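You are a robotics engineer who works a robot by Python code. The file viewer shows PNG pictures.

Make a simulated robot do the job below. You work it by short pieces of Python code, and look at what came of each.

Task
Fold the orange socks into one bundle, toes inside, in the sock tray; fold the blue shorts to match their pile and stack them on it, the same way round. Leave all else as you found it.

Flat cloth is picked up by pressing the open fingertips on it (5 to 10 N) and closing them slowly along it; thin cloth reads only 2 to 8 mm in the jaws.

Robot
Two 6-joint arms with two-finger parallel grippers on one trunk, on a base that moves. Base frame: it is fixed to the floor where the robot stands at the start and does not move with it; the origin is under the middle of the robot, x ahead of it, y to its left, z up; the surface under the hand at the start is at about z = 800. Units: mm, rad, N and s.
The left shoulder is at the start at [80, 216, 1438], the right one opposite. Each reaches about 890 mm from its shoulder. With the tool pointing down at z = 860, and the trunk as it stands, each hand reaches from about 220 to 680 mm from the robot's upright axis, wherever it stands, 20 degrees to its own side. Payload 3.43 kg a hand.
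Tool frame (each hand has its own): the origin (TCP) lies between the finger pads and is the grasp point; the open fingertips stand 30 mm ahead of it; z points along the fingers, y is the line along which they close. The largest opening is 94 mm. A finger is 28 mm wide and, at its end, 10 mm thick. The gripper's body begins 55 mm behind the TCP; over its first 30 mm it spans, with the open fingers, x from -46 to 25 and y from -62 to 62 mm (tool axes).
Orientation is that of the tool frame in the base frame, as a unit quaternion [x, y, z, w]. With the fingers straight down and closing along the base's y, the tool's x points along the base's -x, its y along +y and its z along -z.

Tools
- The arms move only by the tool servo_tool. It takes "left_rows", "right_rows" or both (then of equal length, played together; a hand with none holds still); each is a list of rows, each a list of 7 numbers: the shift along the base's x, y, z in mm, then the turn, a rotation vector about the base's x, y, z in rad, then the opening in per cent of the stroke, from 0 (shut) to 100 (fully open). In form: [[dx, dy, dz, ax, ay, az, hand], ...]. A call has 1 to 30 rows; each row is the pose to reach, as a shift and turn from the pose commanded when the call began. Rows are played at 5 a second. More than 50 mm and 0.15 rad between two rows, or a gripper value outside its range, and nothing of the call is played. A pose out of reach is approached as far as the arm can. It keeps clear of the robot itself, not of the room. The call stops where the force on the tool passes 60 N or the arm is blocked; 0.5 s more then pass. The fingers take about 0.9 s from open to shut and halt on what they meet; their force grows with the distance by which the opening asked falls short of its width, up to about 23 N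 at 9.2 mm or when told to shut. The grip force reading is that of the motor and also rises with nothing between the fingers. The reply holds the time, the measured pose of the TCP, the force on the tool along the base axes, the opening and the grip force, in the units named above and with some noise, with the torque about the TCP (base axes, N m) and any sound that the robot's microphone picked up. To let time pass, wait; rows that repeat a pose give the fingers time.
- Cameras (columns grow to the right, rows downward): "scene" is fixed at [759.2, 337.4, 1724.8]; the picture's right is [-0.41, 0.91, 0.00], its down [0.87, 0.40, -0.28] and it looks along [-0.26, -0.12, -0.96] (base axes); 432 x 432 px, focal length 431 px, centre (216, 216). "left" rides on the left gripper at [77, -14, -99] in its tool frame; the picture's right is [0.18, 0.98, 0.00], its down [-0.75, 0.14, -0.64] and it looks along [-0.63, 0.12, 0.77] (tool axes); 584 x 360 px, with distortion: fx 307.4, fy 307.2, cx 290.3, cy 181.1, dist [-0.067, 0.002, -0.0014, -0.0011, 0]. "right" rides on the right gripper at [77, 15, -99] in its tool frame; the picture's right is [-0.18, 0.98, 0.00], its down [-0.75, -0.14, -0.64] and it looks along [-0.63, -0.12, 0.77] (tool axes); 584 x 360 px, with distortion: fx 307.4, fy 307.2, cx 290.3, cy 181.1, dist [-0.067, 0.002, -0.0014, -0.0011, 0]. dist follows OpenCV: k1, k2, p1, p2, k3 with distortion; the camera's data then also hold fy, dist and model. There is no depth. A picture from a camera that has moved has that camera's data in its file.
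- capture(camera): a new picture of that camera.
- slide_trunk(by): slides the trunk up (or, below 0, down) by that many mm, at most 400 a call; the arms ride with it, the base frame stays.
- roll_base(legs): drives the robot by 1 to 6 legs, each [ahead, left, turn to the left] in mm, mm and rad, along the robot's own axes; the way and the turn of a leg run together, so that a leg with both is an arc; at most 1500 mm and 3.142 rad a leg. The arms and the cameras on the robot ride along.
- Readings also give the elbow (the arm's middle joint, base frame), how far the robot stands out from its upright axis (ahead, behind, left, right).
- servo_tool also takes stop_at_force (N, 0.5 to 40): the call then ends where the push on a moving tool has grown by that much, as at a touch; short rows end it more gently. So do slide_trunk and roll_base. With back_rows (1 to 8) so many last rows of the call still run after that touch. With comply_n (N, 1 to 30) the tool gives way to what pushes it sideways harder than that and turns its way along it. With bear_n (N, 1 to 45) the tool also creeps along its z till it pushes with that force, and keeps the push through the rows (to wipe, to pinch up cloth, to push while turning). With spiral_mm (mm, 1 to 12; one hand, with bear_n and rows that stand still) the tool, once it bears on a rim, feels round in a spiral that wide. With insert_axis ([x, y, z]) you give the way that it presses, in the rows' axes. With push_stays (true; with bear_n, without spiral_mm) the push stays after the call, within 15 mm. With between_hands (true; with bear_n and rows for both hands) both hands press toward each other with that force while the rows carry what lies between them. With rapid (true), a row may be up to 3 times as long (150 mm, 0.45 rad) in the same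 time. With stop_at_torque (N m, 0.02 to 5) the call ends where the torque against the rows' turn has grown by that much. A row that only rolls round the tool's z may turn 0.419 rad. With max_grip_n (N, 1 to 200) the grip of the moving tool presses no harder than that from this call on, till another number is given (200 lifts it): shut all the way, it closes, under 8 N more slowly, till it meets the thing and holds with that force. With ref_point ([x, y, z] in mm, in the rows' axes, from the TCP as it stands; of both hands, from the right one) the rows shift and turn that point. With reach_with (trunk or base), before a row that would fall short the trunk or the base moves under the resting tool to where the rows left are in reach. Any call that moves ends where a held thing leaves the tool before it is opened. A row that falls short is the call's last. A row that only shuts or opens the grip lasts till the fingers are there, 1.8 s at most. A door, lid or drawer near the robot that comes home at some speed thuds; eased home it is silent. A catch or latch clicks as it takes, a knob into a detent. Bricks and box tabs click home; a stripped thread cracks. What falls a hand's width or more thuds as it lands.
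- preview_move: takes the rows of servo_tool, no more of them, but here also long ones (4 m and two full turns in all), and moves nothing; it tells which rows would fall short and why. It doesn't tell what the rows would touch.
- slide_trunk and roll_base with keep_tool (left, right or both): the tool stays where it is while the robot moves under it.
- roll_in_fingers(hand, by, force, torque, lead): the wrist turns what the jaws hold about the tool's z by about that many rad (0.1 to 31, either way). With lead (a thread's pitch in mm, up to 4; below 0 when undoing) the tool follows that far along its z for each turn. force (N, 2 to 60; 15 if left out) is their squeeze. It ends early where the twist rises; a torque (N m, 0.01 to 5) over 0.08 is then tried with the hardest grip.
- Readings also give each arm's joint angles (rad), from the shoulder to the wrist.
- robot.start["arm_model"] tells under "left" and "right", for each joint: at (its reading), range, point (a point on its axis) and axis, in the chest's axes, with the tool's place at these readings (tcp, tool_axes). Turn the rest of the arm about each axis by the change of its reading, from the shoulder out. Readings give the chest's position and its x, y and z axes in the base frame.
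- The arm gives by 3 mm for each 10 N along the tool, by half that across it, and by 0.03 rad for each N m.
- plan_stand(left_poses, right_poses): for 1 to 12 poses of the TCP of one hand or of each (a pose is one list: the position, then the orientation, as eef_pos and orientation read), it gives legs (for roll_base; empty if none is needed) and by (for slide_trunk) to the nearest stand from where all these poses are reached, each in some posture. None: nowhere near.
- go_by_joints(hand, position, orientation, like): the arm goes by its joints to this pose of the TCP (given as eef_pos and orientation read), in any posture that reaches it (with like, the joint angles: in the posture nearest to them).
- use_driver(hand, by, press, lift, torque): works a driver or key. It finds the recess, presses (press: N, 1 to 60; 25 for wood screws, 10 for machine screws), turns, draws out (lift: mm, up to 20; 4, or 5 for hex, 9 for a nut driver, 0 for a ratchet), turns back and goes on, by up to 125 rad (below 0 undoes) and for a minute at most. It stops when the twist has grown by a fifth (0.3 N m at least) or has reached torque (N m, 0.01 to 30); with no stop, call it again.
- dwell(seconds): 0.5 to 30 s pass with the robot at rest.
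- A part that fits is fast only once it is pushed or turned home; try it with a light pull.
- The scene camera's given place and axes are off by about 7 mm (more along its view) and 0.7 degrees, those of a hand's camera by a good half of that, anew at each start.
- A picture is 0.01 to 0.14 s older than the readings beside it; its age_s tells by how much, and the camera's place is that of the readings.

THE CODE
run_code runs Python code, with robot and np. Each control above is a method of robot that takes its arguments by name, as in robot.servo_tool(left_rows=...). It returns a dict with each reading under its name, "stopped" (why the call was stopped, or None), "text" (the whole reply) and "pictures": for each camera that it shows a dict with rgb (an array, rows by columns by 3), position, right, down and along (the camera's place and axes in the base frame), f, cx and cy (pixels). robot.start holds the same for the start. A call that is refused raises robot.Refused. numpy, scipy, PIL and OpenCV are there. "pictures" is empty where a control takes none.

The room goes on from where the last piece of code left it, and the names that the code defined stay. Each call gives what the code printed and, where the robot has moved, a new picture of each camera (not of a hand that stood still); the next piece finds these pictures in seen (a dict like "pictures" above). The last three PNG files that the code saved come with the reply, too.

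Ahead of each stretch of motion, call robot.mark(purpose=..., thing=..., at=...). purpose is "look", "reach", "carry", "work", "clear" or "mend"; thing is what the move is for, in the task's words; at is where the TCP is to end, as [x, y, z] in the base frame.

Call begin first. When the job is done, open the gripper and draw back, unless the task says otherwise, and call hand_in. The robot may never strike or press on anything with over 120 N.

Request:
begin()

```text
The code runs in /workdir/runs/start0.
clock: 0.0
left_eef_pos: [454.5, 325.1, 973.4]
left_orientation: [-0.001, 1.0, 0.0, -0.001]
left_ft_force: [0.0, 0.0, 0.0]
left_wrist_torque: [0.0, 0.0, 0.0]
left_grip_width: 94.1
left_gripper_force: 0.0
left_joint angles: [0.284, 0.133, 0.0, 1.855, 0.0, -1.99, -0.283]
left_elbow: [161.0, 239.0, 1084.0]
right_eef_pos: [521.3, -101.0, 940.6]
right_orientation: [-0.001, 1.0, 0.0, -0.001]
right_ft_force: [0.0, 0.0, 0.0]
right_wrist_torque: [0.0, 0.0, 0.0]
right_grip_width: 94.1
right_gripper_force: 0.0
right_joint angles: [-0.253, 0.291, 0.0, 1.536, 0.0, -1.827, 0.253]
right_elbow: [215.0, -181.0, 1102.0]
trunk travel left (down, up): [-770.0, 70.0]
robot x, y, heading: [-2.3, -2.4, -0.003]
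stands out: [570.0, 330.0, 390.0, 300.0]
chest position: [0.3, 0.1, 1437.9]
chest axes: [[1.0, 0.0, -0.0002], [0.0, 1.0, 0.0], [0.0002, 0.0, 1.0]]
at 0 s; pictures: scene, right, left
```

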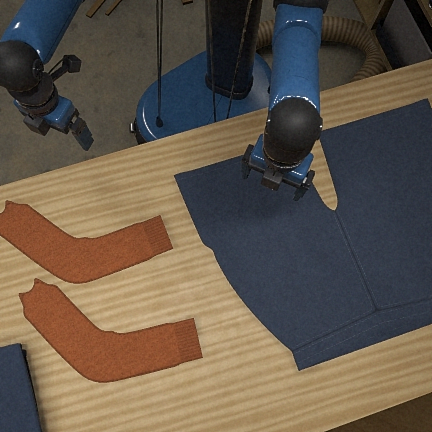

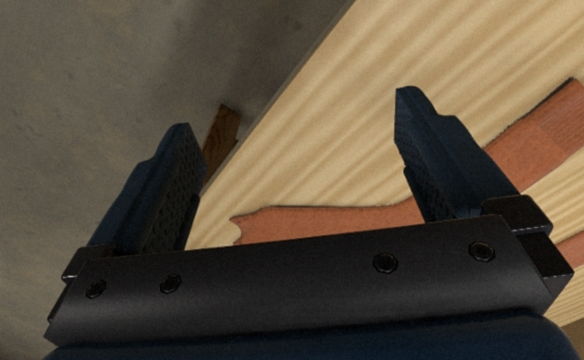

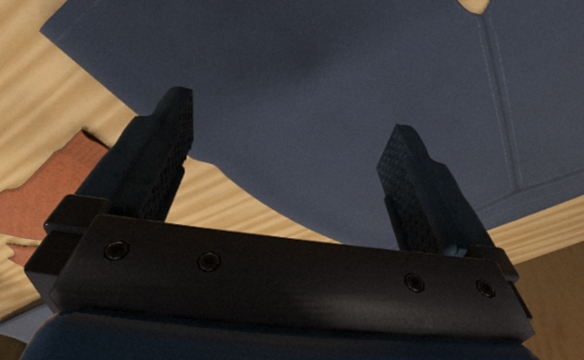

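```python
import numpy as np, cv2
from PIL import Image
print(robot.start.keys())
P=robot.start['pictures']
for k,v in P.items():
    print(k,{a:(b if a!='rgb' else b.shape) for a,b in v.items()})
print(robot.start['arm_model'])
im=Image.fromarray(P['scene']['rgb']).resize((1296,1296),Image.LANCZOS); im.save('scene0.png')
print([m for m in dir(robot) if not m.startswith('_')])
```

```text
dict_keys(['stopped', 'text', 'clock', 'left_eef_pos', 'left_orientation', 'left_ft_force', 'left_wrist_torque', 'left_grip_width', 'left_gripper_force', 'left_joint angles', 'left_elbow', 'right_eef_pos', 'right_orientation', 'right_ft_force', 'right_wrist_torque', 'right_grip_width', 'right_gripper_force', 'right_joint angles', 'right_elbow', 'trunk travel left (down, up)', 'robot x, y, heading', 'stands out', 'chest position', 'chest axes', 'pictures', 'arm_model'])
scene {'position': array([ 759.2,  337.4, 1724.8]), 'right': array([-0.4121,  0.9112,  0.    ]), 'down': array([ 0.874 ,  0.3952, -0.2828]), 'along': array([-0.2577, -0.1165, -0.9592]), 'f': 431.2, 'cx': 216.0, 'cy': 216.0, 'age_s': 0.021, 'rgb': (432, 432, 3)}
right {'position': array([ 445. ,  -87.2, 1039.4]), 'right': array([0.181 , 0.9835, 0.0018]), 'down': array([ 0.7544, -0.14  ,  0.6413]), 'along': array([ 0.631 , -0.1147, -0.7673]), 'f': 307.4, 'cx': 290.3, 'cy': 181.1, 'fy': 307.2, 'dist': array([-0.067 ,  0.002 , -0.0014, -0.0011,  0.    ]), 'model': 'radial', 'age_s': 0.047, 'rgb': (360, 584, 3)}
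left {'position': array([ 376.8,  309.6, 1072.1]), 'right': array([-1.882e-01,  9.822e-01,  8.000e-04]), 'down': array([0.753 , 0.1439, 0.6421]), 'along': array([ 0.6305,  0.1214, -0.7666]), 'f': 307.4, 'cx': 290.3, 'cy': 181.1, 'fy': 307.2, 'dist': array([-0.067 ,  0.002 , -0.0014, -0.0011,  0.    ]), 'model': 'radial', 'age_s': 0.046, 'rgb': (360, 584, 3)}
{'left': {'at': [0.28466, 0.13317, 0.0, 1.85476, 0.00035, -1.98898, -0.28274], 'range': [[-1.8675, 1.8675], [-1.15192, 2.16421], [0.0, 0.0], [0.03491, 2.56563], [-2.86234, 2.86234], [-2.00713, 2.00713], [-3.00197, 3.00197]], 'point': [[79.7, 215.6, 102.1], [79.7, 215.6, 0.2], [93.6, 219.6, -107.5], [161.2, 239.4, -354.1], [264.7, 269.7, -346.7], [454.2, 325.2, -259.2], [454.1, 325.1, -329.2]], 'axis': [[-0.0002, 0.0, 1.0], [0.2809, -0.9597, 0.0], [0.0, 0.0, 0.0], [0.2809, -0.9597, 0.0], [-0.8773, -0.2568, -0.4054], [0.2808, -0.9598, 0.0003], [0.0006, 0.0005, 1.0]], 'slides': [False, False, False, False, False, False, False], 'tcp': [454.0, 325.1, -464.2], 'tool_axes': [[-1.0, -0.0019, 0.0006], [-0.0019, 1.0, -0.0005], [-0.0006, -0.0005, -1.0]]}, 'right': {'at': [-0.25395, 0.29095, 0.0, 1.53502, 0.0007, -1.82701, 0.25325], 'range': [[-1.8675, 1.8675], [-1.15192, 2.16421], [0.0, 0.0], [0.03491, 2.56563], [-2.86234, 2.86234], [-2.00713, 2.00713], [-3.00197, 3.00197]], 'point': [[79.7, -215.7, 102.1], [79.7, -215.7, 0.2], [109.9, -207.9, -103.9], [214.7, -180.7, -336.3], [318.9, -153.6, -346.5], [521.2, -101.1, -291.9], [521.1, -101.1, -361.9]], 'axis': [[0.0002, 0.0, -1.0], [0.2512, -0.9679, 0.0], [0.0, 0.0, 0.0], [0.2512, -0.9679, 0.0], [0.9365, 0.2431, 0.2526], [0.2514, -0.9679, -0.0007], [-0.001, 0.0004, -1.0]], 'slides': [False, False, False, False, False, False, False], 'tcp': [521.0, -101.0, -496.9], 'tool_axes':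 [[-1.0, -0.0009, 0.001], [-0.0009, 1.0, 0.0004], [-0.001, 0.0004, -1.0]]}}
['Refused', 'start']
at 0 s; pictures: scene0.png
```

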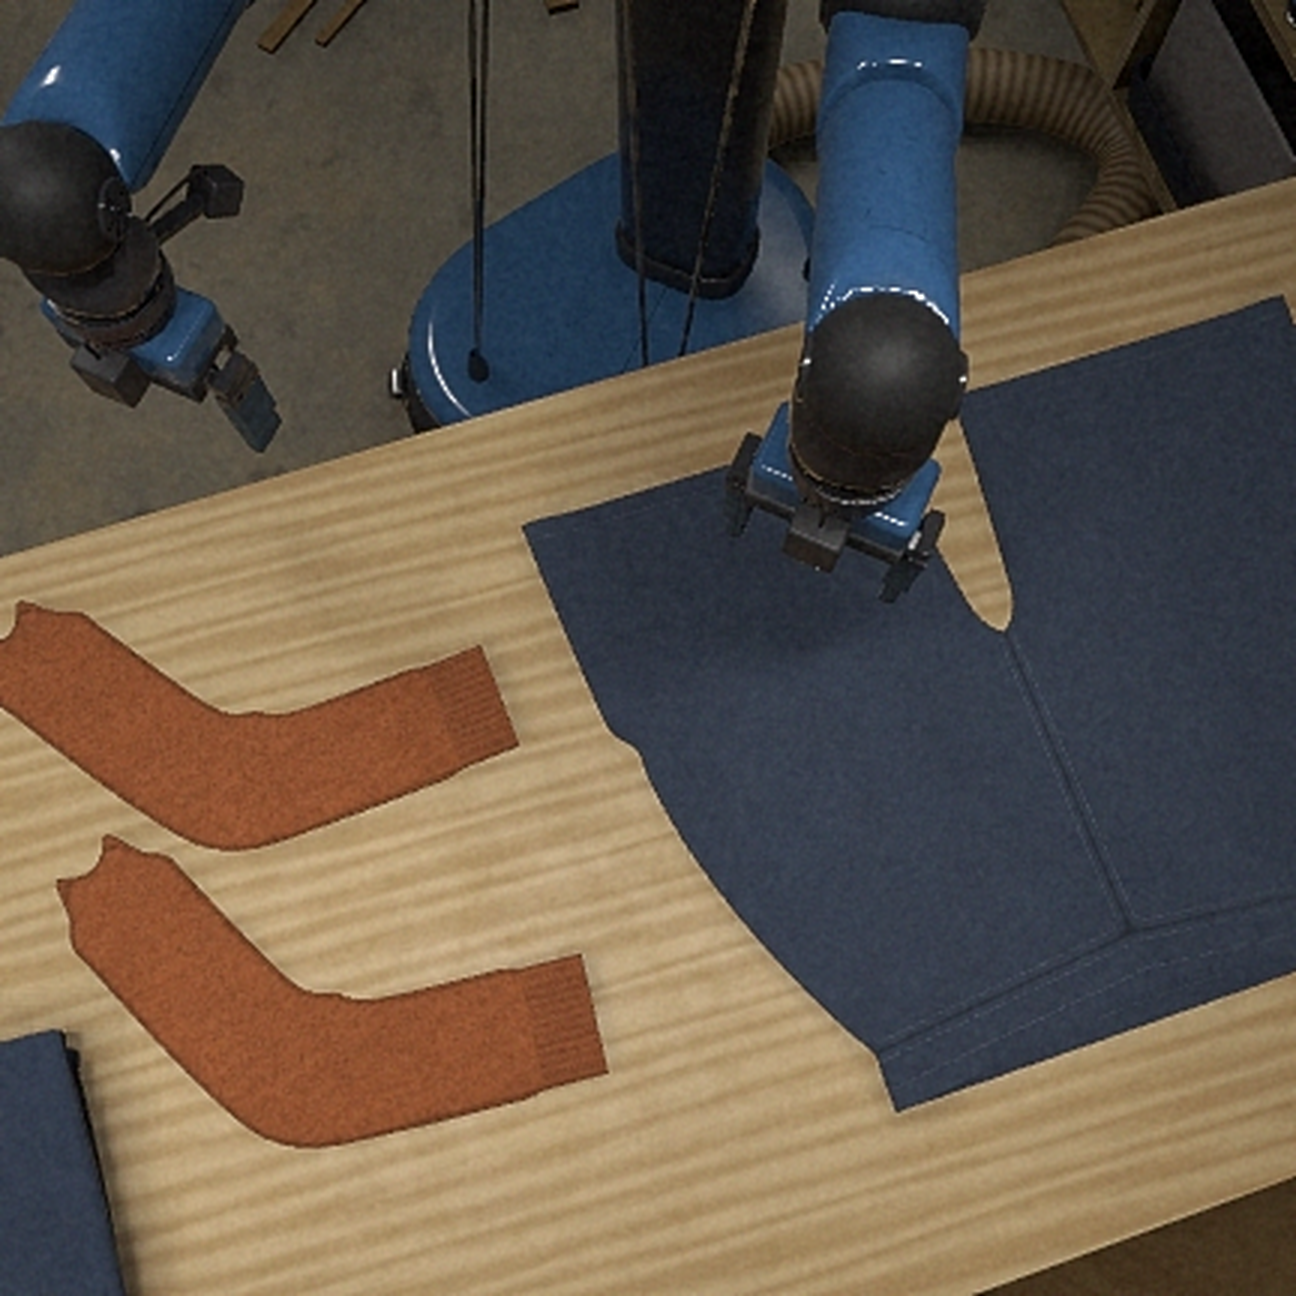

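```python
from scipy.spatial.transform import Rotation as R
def proj(cam, pts):
    pts=np.asarray(pts,float); d=pts-cam['position']
    x=d@cam['right']; y=d@cam['down']; z=d@cam['along']
    zz=np.where(z>1e-3,z,np.nan)
    xn=x/zz; yn=y/zz
    if 'dist' in cam:
        k1,k2,p1,p2,k3=cam['dist']; r2=xn*xn+yn*yn
        rad=1+k1*r2+k2*r2**2+k3*r2**3
        xd=xn*rad+2*p1*xn*yn+p2*(r2+2*xn*xn); yd=yn*rad+p1*(r2+2*yn*yn)+2*p2*xn*yn
        bad=r2>2.5
        xn=np.where(bad,np.nan,xd); yn=np.where(bad,np.nan,yd)
    return np.stack([cam['cx']+cam['f']*xn, cam['cy']+cam.get('fy',cam['f'])*yn],-1)
def ray(cam,u,v):
    if 'dist' in cam:
        K=np.array([[cam['f'],0,cam['cx']],[0,cam['fy'],cam['cy']],[0,0,1]])
        p=cv2.undistortPointsIter(np.array([[[u,v]]],float),K,np.array(cam['dist']),None,None,(3,50,1e-9))[0,0]
    else: p=np.array([(u-cam['cx'])/cam['f'],(v-cam['cy'])/cam['f']])
    d=cam['right']*p[0]+cam['down']*p[1]+cam['along']
    return d/np.linalg.norm(d)
def bp(cam,u,v,z=800):
    d=ray(cam,u,v); t=(z-cam['position'][2])/d[2]
    return cam['position']+t*d
def ortho(cam,xr=(150,1100),yr=(-700,1000),s=0.8,z=800,grid=100,gain=1.0):
    # image: up = +x, left = +y
    xs=np.arange(xr[1],xr[0],-1/s); ys=np.arange(yr[1],yr[0],-1/s)
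    X,Y=np.meshgrid(xs,ys,indexing='ij')
    uv=proj(cam,np.stack([X,Y,np.full_like(X,z)],-1))
    uv=np.nan_to_num(uv,nan=-100).astype(np.float32)
    im=cv2.remap(np.ascontiguousarray(cam['rgb']),uv[...,0],uv[...,1],cv2.INTER_CUBIC)
    im=np.clip(im.astype(float)*gain,0,255).astype(np.uint8)
    if grid:
        ov=im.copy()
        for x in range(int(np.ceil(xr[0]/grid))*grid,int(xr[1])+1,grid):
            r=int(round((xr[1]-x)*s)); cv2.line(ov,(0,r),(im.shape[1],r),(255,255,255),1)
        for y in range(int(np.ceil(yr[0]/grid))*grid,int(yr[1])+1,grid):
            c=int(round((yr[1]-y)*s)); cv2.line(ov,(c,0),(c,im.shape[0]),(255,255,255),1)
        im=cv2.addWeighted(ov,0.3,im,0.7,0)
        for x in range(int(np.ceil(xr[0]/grid))*grid,int(xr[1])+1,grid):
            r=int(round((xr[1]-x)*s)); cv2.putText(im,str(x),(2,r-2),0,0.4,(255,255,0),1)
        for y in range(int(np.ceil(yr[0]/grid))*grid,int(yr[1])+1,grid):
            c=int(round((yr[1]-y)*s)); cv2.putText(im,str(y),(c+2,12),0,0.4,(0,255,255),1)
    return im
def save(im,name): Image.fromarray(im).save(name)
for k in ['scene','left','right']:
    save(ortho(P[k]),f'o_{k}.png')
```

```text
at 0 s; pictures: o_scene.png, o_left.png, o_right.png
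```

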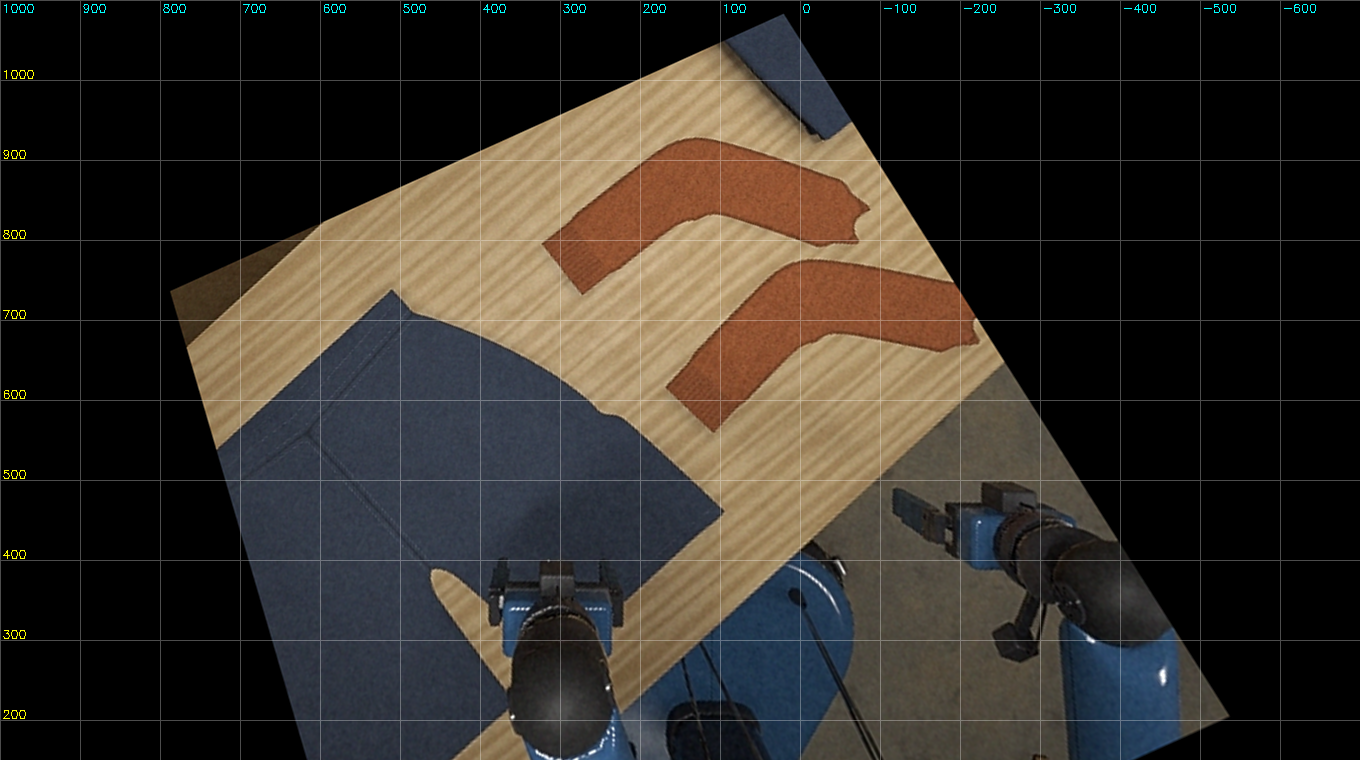

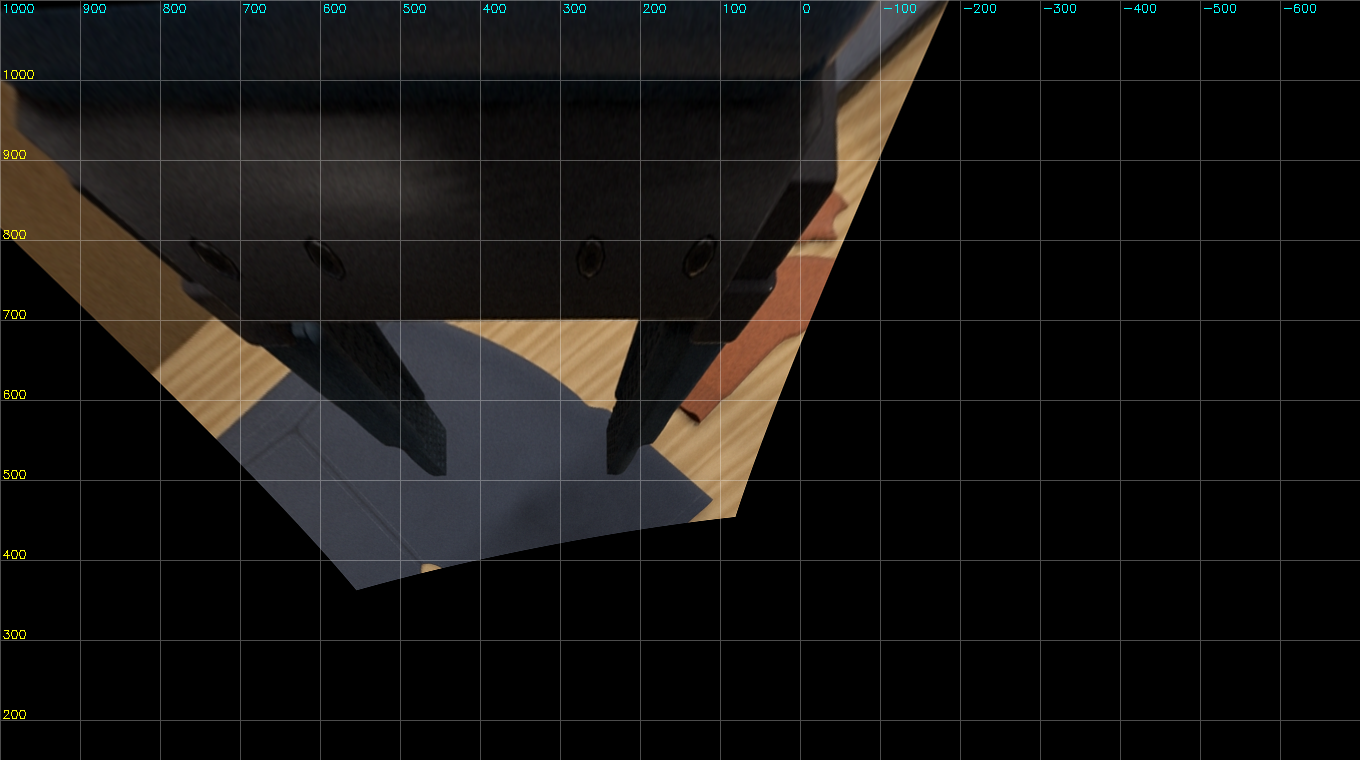

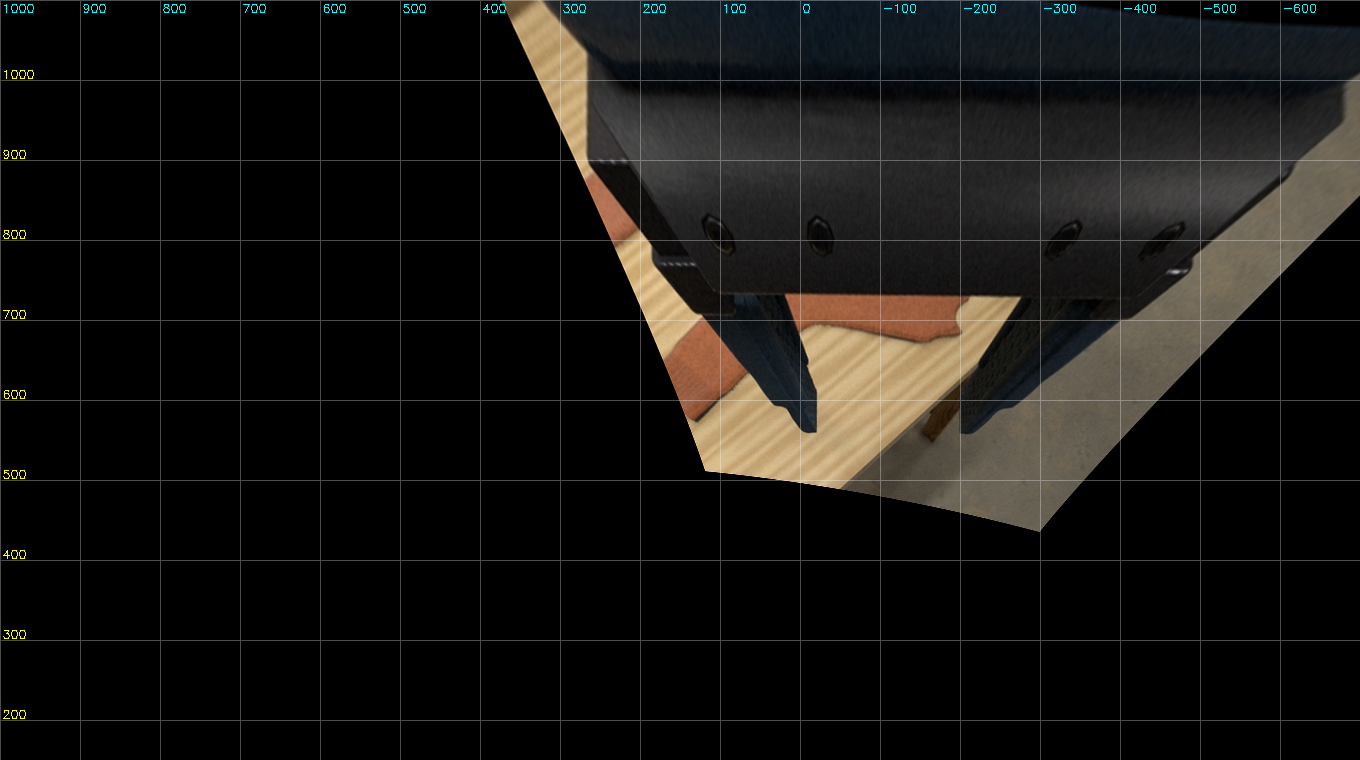

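```python
sc=P['scene']
for nm,pts in dict(front=[(0,556),(420,432),(800,324),(1296,180)],back=[(940,1296),(1296,1178)]).items():
    q=np.array([bp(sc,u/3-0.33,v/3-0.33) for u,v in pts]); print(nm,q.round(0))
    d=q[-1]-q[0]; print(np.degrees(np.arctan2(-d[0],d[1])))
AM=robot.start['arm_model']
def fk_chest(hand,q):
    m=AM[hand]; Rm=np.eye(3); t=np.zeros(3); pts=[]
    for i in range(7):
        a=np.array(m['axis'][i]); p=np.array(m['point'][i])
        pts.append(Rm@p+t)
        if np.linalg.norm(a)<0.5: continue
        Ri=R.from_rotvec(a/np.linalg.norm(a)*(q[i]-m['at'][i])).as_matrix()
        t=Rm@(p-Ri@p)+t; Rm=Rm@Ri
    return Rm@np.array(m['tcp'])+t, Rm@np.array(m['tool_axes']).T, pts
from scipy.optimize import least_squares
def ik(hand,pos,Rt,base=(0,0,0),cz=1437.9,q0=None):
    m=AM[hand]; Rb=R.from_euler('z',base[2]).as_matrix()
    p=Rb.T@(np.array(pos)-np.array([base[0],base[1],cz])); Rr=Rb.T@Rt
    idx=[0,1,3,4,5,6]; lo=np.array([m['range'][i][0] for i in idx]); hi=np.array([m['range'][i][1] for i in idx])
    q0=np.array(m['at'] if q0 is None else q0)
    def f(x):
        q=np.zeros(7); q[idx]=x; pp,RR,_=fk_chest(hand,q)
        return np.r_[pp-p, 300*R.from_matrix(RR@Rr.T).as_rotvec()]
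    r=least_squares(f,np.clip(q0[idx],lo+1e-3,hi-1e-3),bounds=(lo,hi))
    q=np.zeros(7); q[idx]=r.x
    return q,np.linalg.norm(r.fun)
DOWN=R.from_quat([0,1,0,0])
def ori(yaw=0,pitch=0,roll=0):
    # yaw about z; pitch>0 tips the fingers forward (along the yawed +x); roll>0 tips the fingers to the yawed +y
    return R.from_euler('z',yaw)*R.from_euler('y',-pitch)*R.from_euler('x',roll)*DOWN
for r in [400,500,600,650,700,750]:
    print(r,[ (z,round(ik('right',[r,-216,z],ori().as_matrix())[1])) for z in [830,900,1000,1050,1100,1150,1200]])
# base outline
for nm,(u,v,z) in dict(col=(688,285,300),baseR=(410,350,200),baseL=(810,220,200),baseB=(620,155,200)).items():
    print(nm,bp(sc,u/3,v/3,z).round())
```

```text
front [[ 647. -256.  800.]
 [ 423.  -12.  800.]
 [ 212.  223.  800.]
 [ -84.  549.  800.]]
42.24459786480898
back [[832. 578. 800.]
 [668. 768. 800.]]
40.79664294349524
400 [(830, 0), (900, 0), (1000, 21), (1050, 56), (1100, 90), (1150, 125), (1200, 159)]
500 [(830, 0), (900, 0), (1000, 8), (1050, 44), (1100, 78), (1150, 112), (1200, 145)]
600 [(830, 0), (900, 0), (1000, 0), (1050, 6), (1100, 40), (1150, 72), (1200, 102)]
650 [(830, 13), (900, 0), (1000, 0), (1050, 0), (1100, 9), (1150, 38), (1200, 65)]
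700 [(830, 49), (900, 17), (1000, 0), (1050, 0), (1100, 0), (1150, 0), (1200, 20)]
750 [(830, 86), (900, 55), (1000, 22), (1050, 9), (1100, 0), (1150, 0), (1200, 0)]
col [-76.  15. 300.]
baseR [ 106. -302.  200.]
baseL [-295.  103.  200.]
baseB [-283. -176.  200.]
at 0 s; pictures: none, as the robot has not moved
```

```python
TH=np.radians(42.2); U=np.array([np.cos(TH),np.sin(TH),0]); V=np.array([-np.sin(TH),np.cos(TH),0]); Z=np.array([0,0,1.])
def W(u,v,z=800): return u*U+v*V+z*Z
def T(p): p=np.asarray(p,float); return np.stack([p@U,p@V,p[...,2]],-1)
def orthoT(cam,ur=(250,1050),vr=(-1100,700),s=0.75,z=800,grid=100,gain=1.0,gamma=1.0):
    us=np.arange(ur[1],ur[0],-1/s); vs=np.arange(vr[1],vr[0],-1/s)
    X,Y=np.meshgrid(us,vs,indexing='ij')
    uv=proj(cam,X[...,None]*U+Y[...,None]*V+z*Z)
    uv=np.nan_to_num(uv,nan=-100).astype(np.float32)
    im=cv2.remap(np.ascontiguousarray(cam['rgb']),uv[...,0],uv[...,1],cv2.INTER_CUBIC)
    im=np.clip(255*(im.astype(float)*gain/255)**gamma,0,255).astype(np.uint8)
    if grid:
        ov=im.copy()
        gu=range(int(np.ceil(ur[0]/grid))*grid,int(ur[1])+1,grid); gv=range(int(np.ceil(vr[0]/grid))*grid,int(vr[1])+1,grid)
        for x in gu:
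            r=int(round((ur[1]-x)*s)); cv2.line(ov,(0,r),(im.shape[1],r),(255,255,255),1)
        for y in gv:
            c=int(round((vr[1]-y)*s)); cv2.line(ov,(c,0),(c,im.shape[0]),(255,255,255),1)
        im=cv2.addWeighted(ov,0.25,im,0.75,0)
        for x in gu:
            r=int(round((ur[1]-x)*s)); cv2.putText(im,str(x),(2,r-2),0,0.4,(255,255,0),1)
        for y in gv:
            c=int(round((vr[1]-y)*s)); cv2.putText(im,str(y),(c+2,12),0,0.4,(0,255,255),1)
    return im
save(orthoT(sc,vr=(-800,550),s=1.0),'t_scene.png')
for cz in [1438,1380,1330,1280]:
    for z in [828,900,1000]:
        ok=[r for r in range(150,820,20) if ik('right',[r,-216,z],ori().as_matrix(),cz=cz)[1]<1]
        print(cz,z,(ok[0],ok[-1]) if ok else None, len(ok))
save(np.array(Image.fromarray(P['right']['rgb']).resize((1168,720),Image.LANCZOS)),'r0.png')
```

```text
1438 828 (150, 630) 25
1438 900 (150, 670) 27
1438 1000 (210, 710) 12
1380 828 (150, 670) 27
1380 900 (150, 690) 28
1380 1000 (630, 730) 6
1330 828 (150, 690) 28
1330 900 (550, 710) 9
1330 1000 (670, 750) 5
1280 828 (190, 710) 17
1280 900 (630, 730) 6
1280 1000 (710, 750) 3
at 0 s; pictures: t_scene.png, r0.png
```

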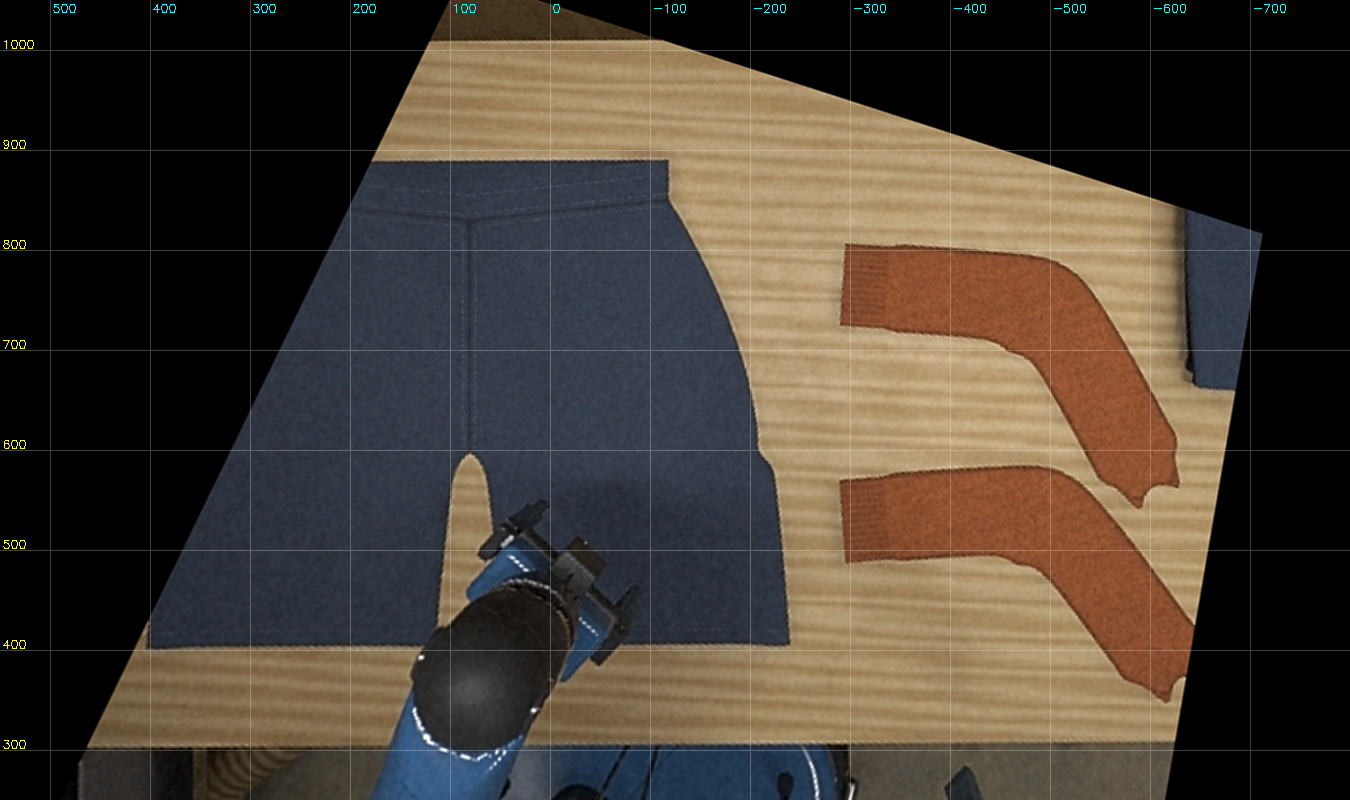

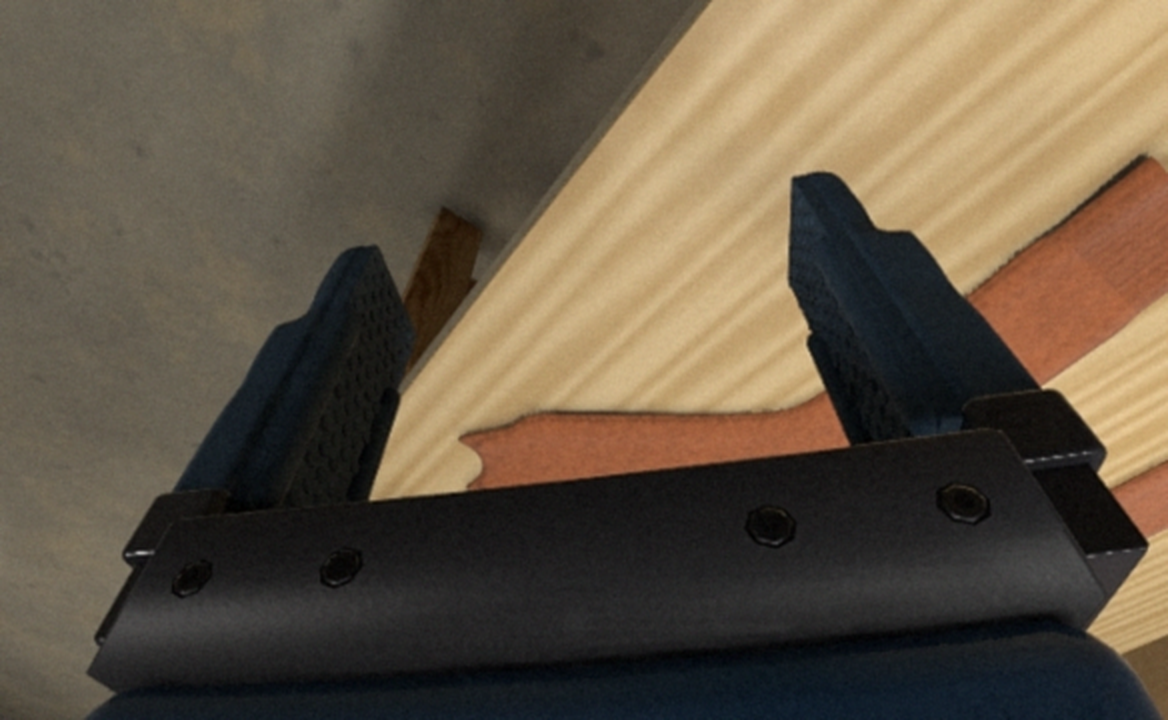

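```python
S=robot.start
def leg_to(u,v,th=TH):
    x,y,h=S['robot x, y, heading']; p=W(u,v)[:2]-np.array([x,y])
    c,s=np.cos(h),np.sin(h); d=np.array([c*p[0]+s*p[1],-s*p[0]+c*p[1]]); t=th-h
    if abs(t)>1e-4:
        M=np.array([[np.sin(t),-(1-np.cos(t))],[1-np.cos(t),np.sin(t)]])/t; d=np.linalg.solve(M,d)
    return [float(d[0]),float(d[1]),float(t)]
def show(r=None):
    r=r or S
    for h in ['left','right']:
        Rm=R.from_euler('z',-TH)*R.from_quat(r[h+'_orientation'])*DOWN.inv()
        print(h,'T',T(r[h+'_eef_pos']).round(1),'ypr',np.round(Rm.as_euler('ZYX',degrees=True)*[1,-1,1],1),'F',r[h+'_ft_force'],'w',r[h+'_grip_width'],'gf',r[h+'_gripper_force'],'q',r[h+'_joint angles'])
    x,y,hh=r['robot x, y, heading']; print('base',T([x,y,0])[:2].round(1),round(np.degrees(hh-TH),2),'chest z',r['chest position'][2],'t',r['clock'],'stopped',r['stopped'])
l=leg_to(130,-450); print(l)
robot.mark(purpose='reach',thing='orange socks',at=W(651,-551,941).round().tolist())
S=robot.roll_base(legs=[l]); show(); print(S['text'])
```

```text
[293.4918239110045, -379.78395718837385, 0.7395289443416071]
left T [ 591.9 -121.2  973.3] ypr [ 0.1 -0.1  0. ] F [-1.2, -0.4, 1.6] w 94.1 gf 0.0 q [0.284, 0.133, 0.0, 1.855, 0.0, -1.99, -0.283]
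right T [ 659.2 -547.2  940.1] ypr [ 0.1 -0.1  0. ] F [-0.3, 0.7, -1.6] w 94.1 gf 0.2 q [-0.253, 0.291, 0.0, 1.534, 0.0, -1.826, 0.253]
base [ 137.6 -448.7] 0.26 chest z 1437.9 t 3.8 stopped None
clock: 3.8
left_eef_pos: [519.9, 307.8, 973.3]
left_orientation: [-0.361, 0.933, 0.0, -0.001]
left_ft_force: [-1.2, -0.4, 1.6]
left_wrist_torque: [0.0, -0.17, 0.01]
left_grip_width: 94.1
left_gripper_force: 0.0
left_joint angles: [0.284, 0.133, 0.0, 1.855, 0.0, -1.99, -0.283]
left_elbow: [360.0, 48.0, 1084.0]
right_eef_pos: [855.9, 37.4, 940.1]
right_orientation: [-0.361, 0.933, 0.0, -0.001]
right_ft_force: [-0.3, 0.7, -1.6]
right_wrist_torque: [-0.12, -0.15, 0.21]
right_grip_width: 94.1
right_gripper_force: 0.2
right_joint angles: [-0.253, 0.291, 0.0, 1.534, 0.0, -1.826, 0.253]
right_elbow: [682.0, -227.0, 1102.0]
trunk travel left (down, up): [-770.0, 70.0]
robot x, y, heading: [403.3, -240.0, 0.741]
stands out: [570.0, 360.0, 390.0, 380.0]
chest position: [402.2, -238.1, 1437.9]
chest axes: [[0.7405, 0.672, -0.0004], [-0.672, 0.7405, 0.0003], [0.0005, 0.0001, 1.0]]
at 4 s; pictures: scene, right, left
```

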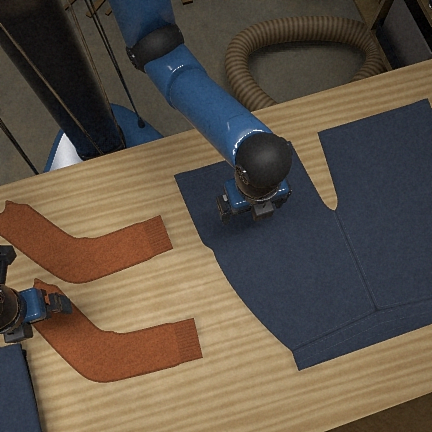

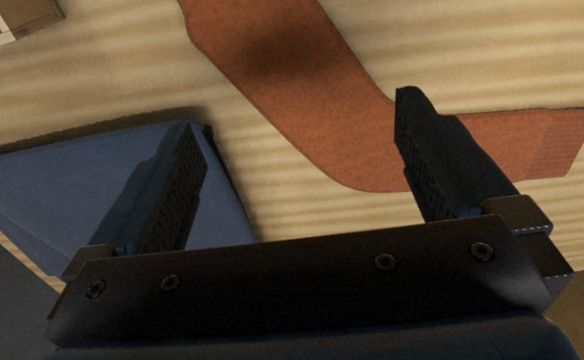

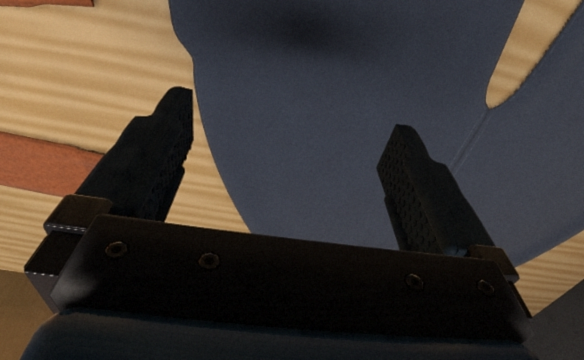

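```python
P1=dict(seen)
save(orthoT(seen['right'],ur=(400,1100),vr=(-1150,-200),s=1.2,gamma=0.8),'t_r.png')
def big(cam,name,k=2,gamma=0.8,rot=False):
    a=np.clip(255*(cam['rgb']/255.)**gamma,0,255).astype(np.uint8)
    im=Image.fromarray(a).resize((int(a.shape[1]*k),int(a.shape[0]*k)),Image.LANCZOS)
    if rot: im=im.rotate(180)
    im.save(name)
big(seen['right'],'r1.png')
save(orthoT(seen['left'],ur=(400,1100),vr=(-500,450),s=1.2,gamma=0.8),'t_l.png')
```

```text
at 4 s; pictures: t_r.png, r1.png, t_l.png
```

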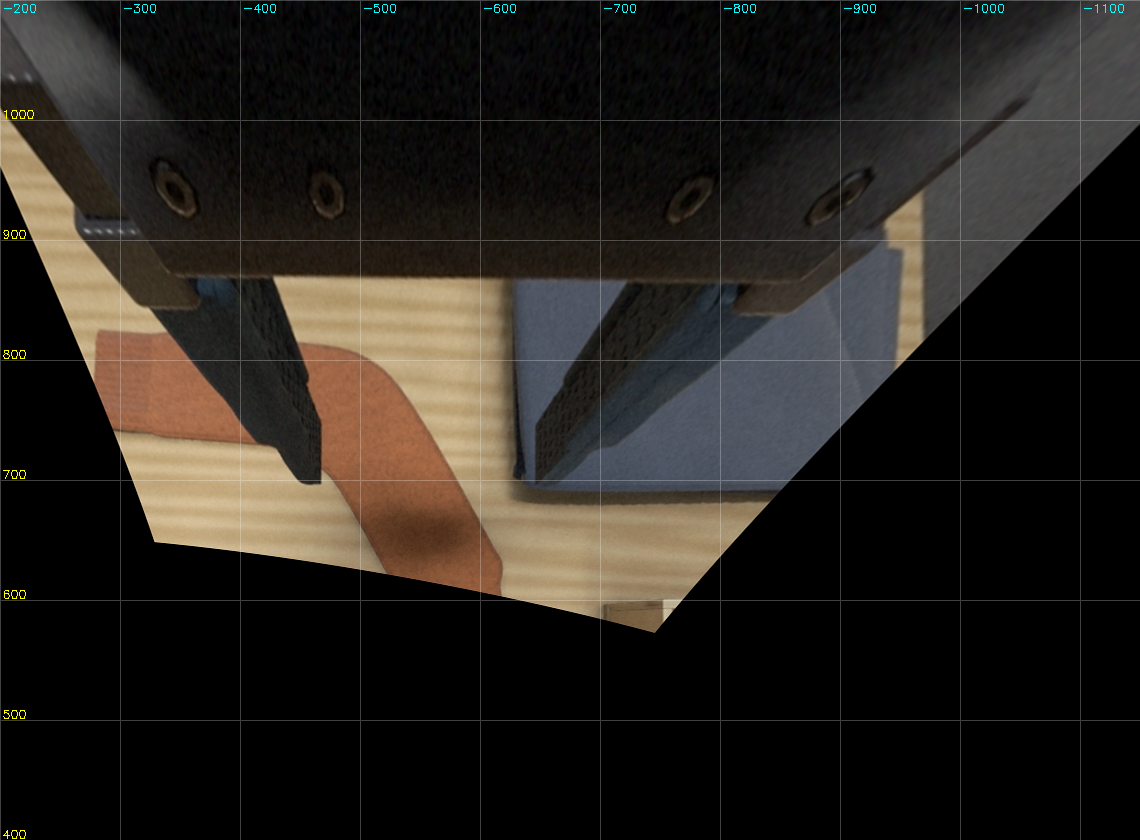

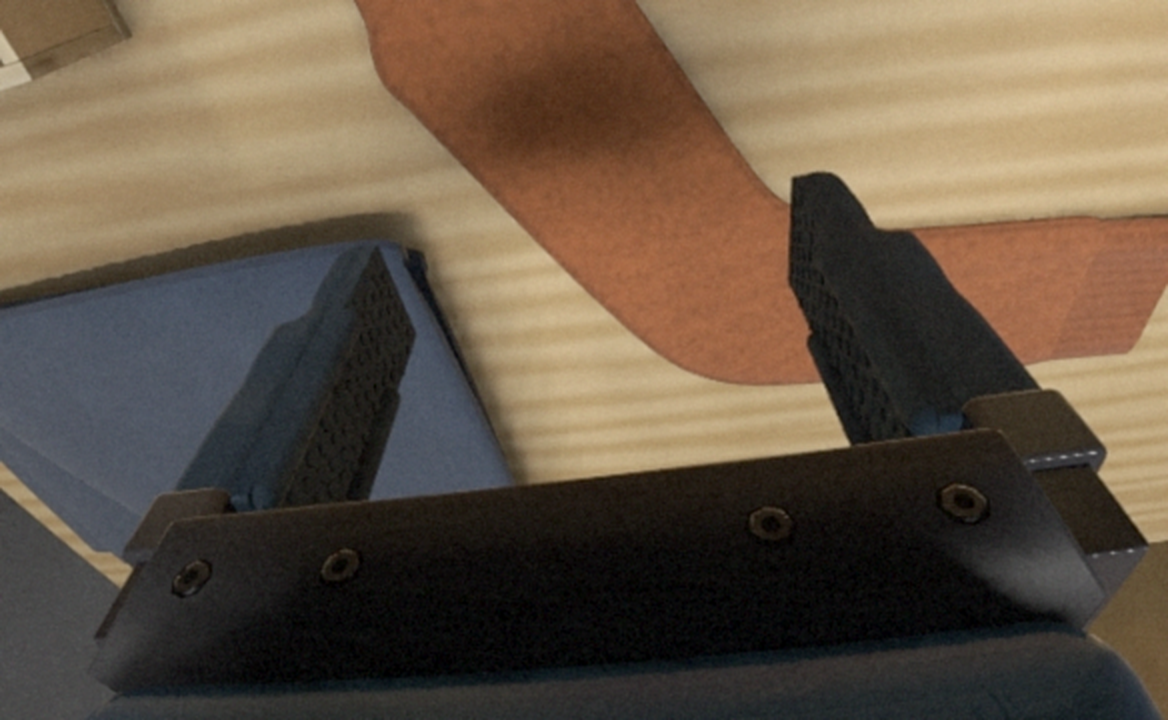

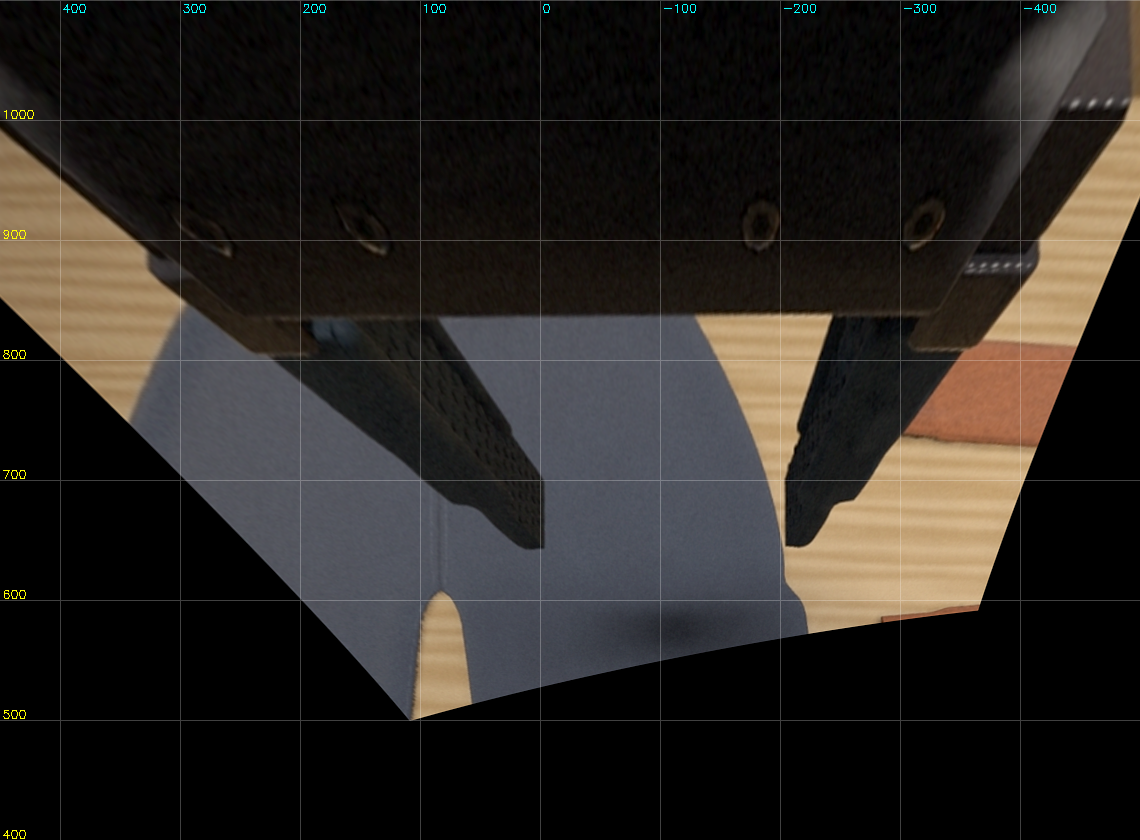

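```python
from scipy.spatial.transform import Slerp
def oT(yaw=0,pitch=0,roll=0): return ori(TH+np.radians(yaw),np.radians(pitch),np.radians(roll))
def cur(h): return np.array(S[h+'_eef_pos'],float),R.from_quat(S[h+'_orientation'])
GR={'left':100.,'right':100.}
def mkpath(h,wps):
    # wps: list of (table pos, Rotation or None, grip % or None); returns dense arrays with the start pose first
    p,r=cur(h); ps=[p]; rs=[r]; gs=[GR[h]]
    for w in wps:
        ps.append(W(*w[0])); rs.append(w[1] if len(w)>1 and w[1] is not None else rs[-1]); gs.append(w[2] if len(w)>2 and w[2] is not None else gs[-1])
    return np.array(ps),R.concatenate(rs),np.array(gs,float)
def plan(left=None,right=None,step=40,rstep=0.12,ease=True,nmin=1):
    paths={h:mkpath(h,w) for h,w in (('left',left),('right',right)) if w}
    n=len(next(iter(paths.values()))[0]); assert all(len(p[0])==n for p in paths.values())
    seg=np.zeros(n-1)+1e-3
    for ps,rs,gs in paths.values():
        seg=np.maximum(seg,np.linalg.norm(np.diff(ps,axis=0),axis=1)/step)
        seg=np.maximum(seg,(rs[1:]*rs[:-1].inv()).magnitude()/rstep)
    cum=np.r_[0,np.cumsum(seg)]; L=cum[-1]
    N=max(nmin,int(np.ceil(L+(1.0 if ease else 0))))
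    w=np.ones(N)
    if ease and N>=3: w[0]=w[-1]=0.5
    s=np.minimum(np.cumsum(w)/w.sum()*L,L)
    out={}
    for h,(ps,rs,gs) in paths.items():
        pp=np.stack([np.interp(s,cum,ps[:,i]) for i in range(3)],1); rr=Slerp(cum,rs)(s); gg=np.interp(s,cum,gs)
        out[h+'_rows']=[[*map(float,pp[i]-ps[0]),*map(float,(rr[i]*rs[0].inv()).as_rotvec()),float(np.clip(gg[i],0,100))] for i in range(N)]
    return out
def prev(rows):
    r=robot.preview_move(**rows); print(len(next(iter(rows.values()))),'rows;',r['text'][:700])
def go(rows,quiet=False,**kw):
    global S
    n=len(next(iter(rows.values()))); assert n<=30,n
    S=robot.servo_tool(**rows,**kw)
    for k,v in rows.items(): GR[k[:-5]]=v[-1][6]
    if not quiet: show()
    return S
def base(): x,y,h=S['robot x, y, heading']; return (x,y,h)
def chk(h,pT,o,b=None,cz=None):
    q,e=ik(h,W(*pT),o.as_matrix(),b or base(),cz or S['chest position'][2],S[h+'_joint angles']); return q.round(2),round(e,1)
for p,o in [((700,-640,1020),oT(-90)),((700,-640,1060),oT(-90,0,10)),((720,-640,1100),oT(-90,0,10)),((740,-630,1120),oT(-90,0,8))]:
    print(p,chk('right',p,o))
rows=plan(left=[((700,-320,960),oT(0))],right=[((740,-630,1090),oT(-90,0,5))])
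prev(rows)
```

```text
(700, -640, 1020) (array([-0.05,  0.41,  0.  ,  1.6 , -0.  , -2.01,  1.62]), np.float64(2.5))
(700, -640, 1060) (array([-0.05,  0.36,  0.  ,  1.81, -0.01, -2.  ,  1.62]), np.float64(0.0))
(720, -640, 1100) (array([-0.05,  0.45,  0.  ,  1.77, -0.01, -2.01,  1.62]), np.float64(16.8))
(740, -630, 1120) (array([-0.06,  0.54,  0.  ,  1.66, -0.01, -2.01,  1.63]), np.float64(27.3))
15 rows; right hand would fall short: row 11, 12, 13, 14, 15 (row 11: joint 5 at its end (1 is at the shoulder); short by 7.0 mm and 0.052 rad; the last pose is in reach with the trunk moved by 50.0 mm; with reach_with the robot looks for a place from which the rows are in reach)
at 4 s; pictures: scene
```

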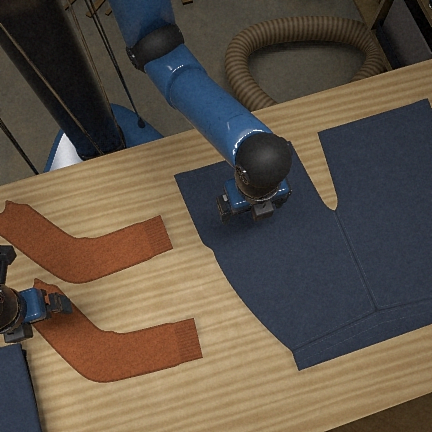

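```python
rows=plan(left=[((700,-320,950),oT(0))],right=[((690,-660,1050),oT(-90,0,10),0)])
r=robot.preview_move(**rows); print(r['text'])
if 'short' not in r['text'] or 'no row' in r['text'].lower():
    robot.mark(purpose='look',thing='pile of shorts and sock tray',at=W(690,-660,1050).round().tolist())
    go(rows)
```

```text
every row is in reach
left T [ 699.4 -319.6  949.9] ypr [ 0.1 -0.1  0. ] F [-0.3, 0.6, 2.0] w 94.1 gf 0.1 q [-0.183, 0.393, 0.0, 1.412, 0.0, -1.806, 0.185]
right T [ 690.1 -660.3 1050.5] ypr [-90.1  -0.1   9.8] F [-0.9, 0.4, 0.1] w 0.0 gf 18.2 q [-0.003, 0.33, 0.0, 1.829, 0.0, -1.988, 1.576]
base [ 137.4 -448.7] 0.26 chest z 1437.9 t 7.3 stopped None
at 7 s; pictures: scene, right, left
```

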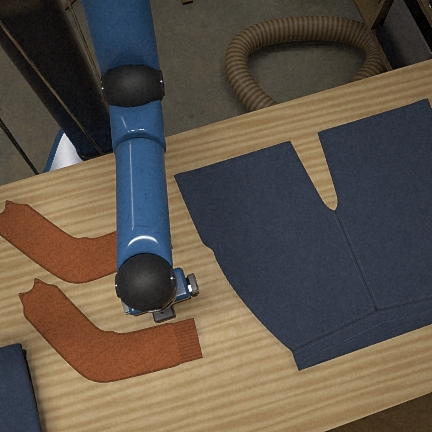

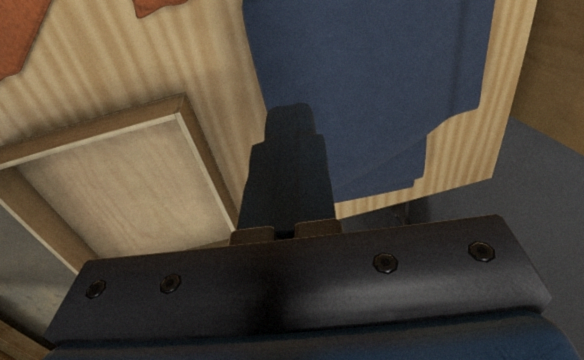

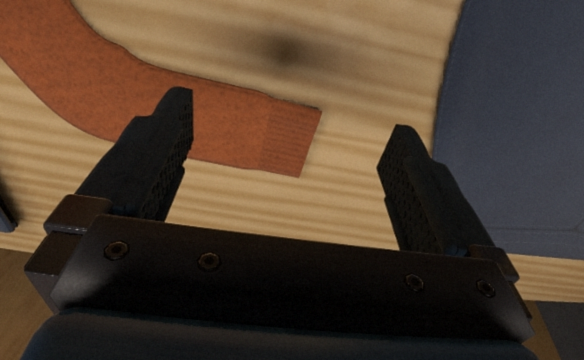

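```python
P2=dict(seen)
def avgcap(name,n=6):
    cs=[robot.capture(camera=name)['pictures'][name] for _ in range(n)]
    c=dict(cs[-1]); c['rgb']=np.mean([x['rgb'].astype(float) for x in cs],0).round().astype(np.uint8); return c
cR=avgcap('right',8); P2['right']=cR
big(cR,'r2.png',k=2.5,gamma=0.65)
save(orthoT(cR,ur=(280,1050),vr=(-1050,-550),s=1.6,z=815,gamma=0.65),'t_r.png')
cS=avgcap('scene',8); P2['scene']=cS
save(orthoT(cS,vr=(-800,550),s=1.0,gamma=0.7),'t_scene.png')
```

```text
at 7 s; pictures: r2.png, t_r.png, t_scene.png
```

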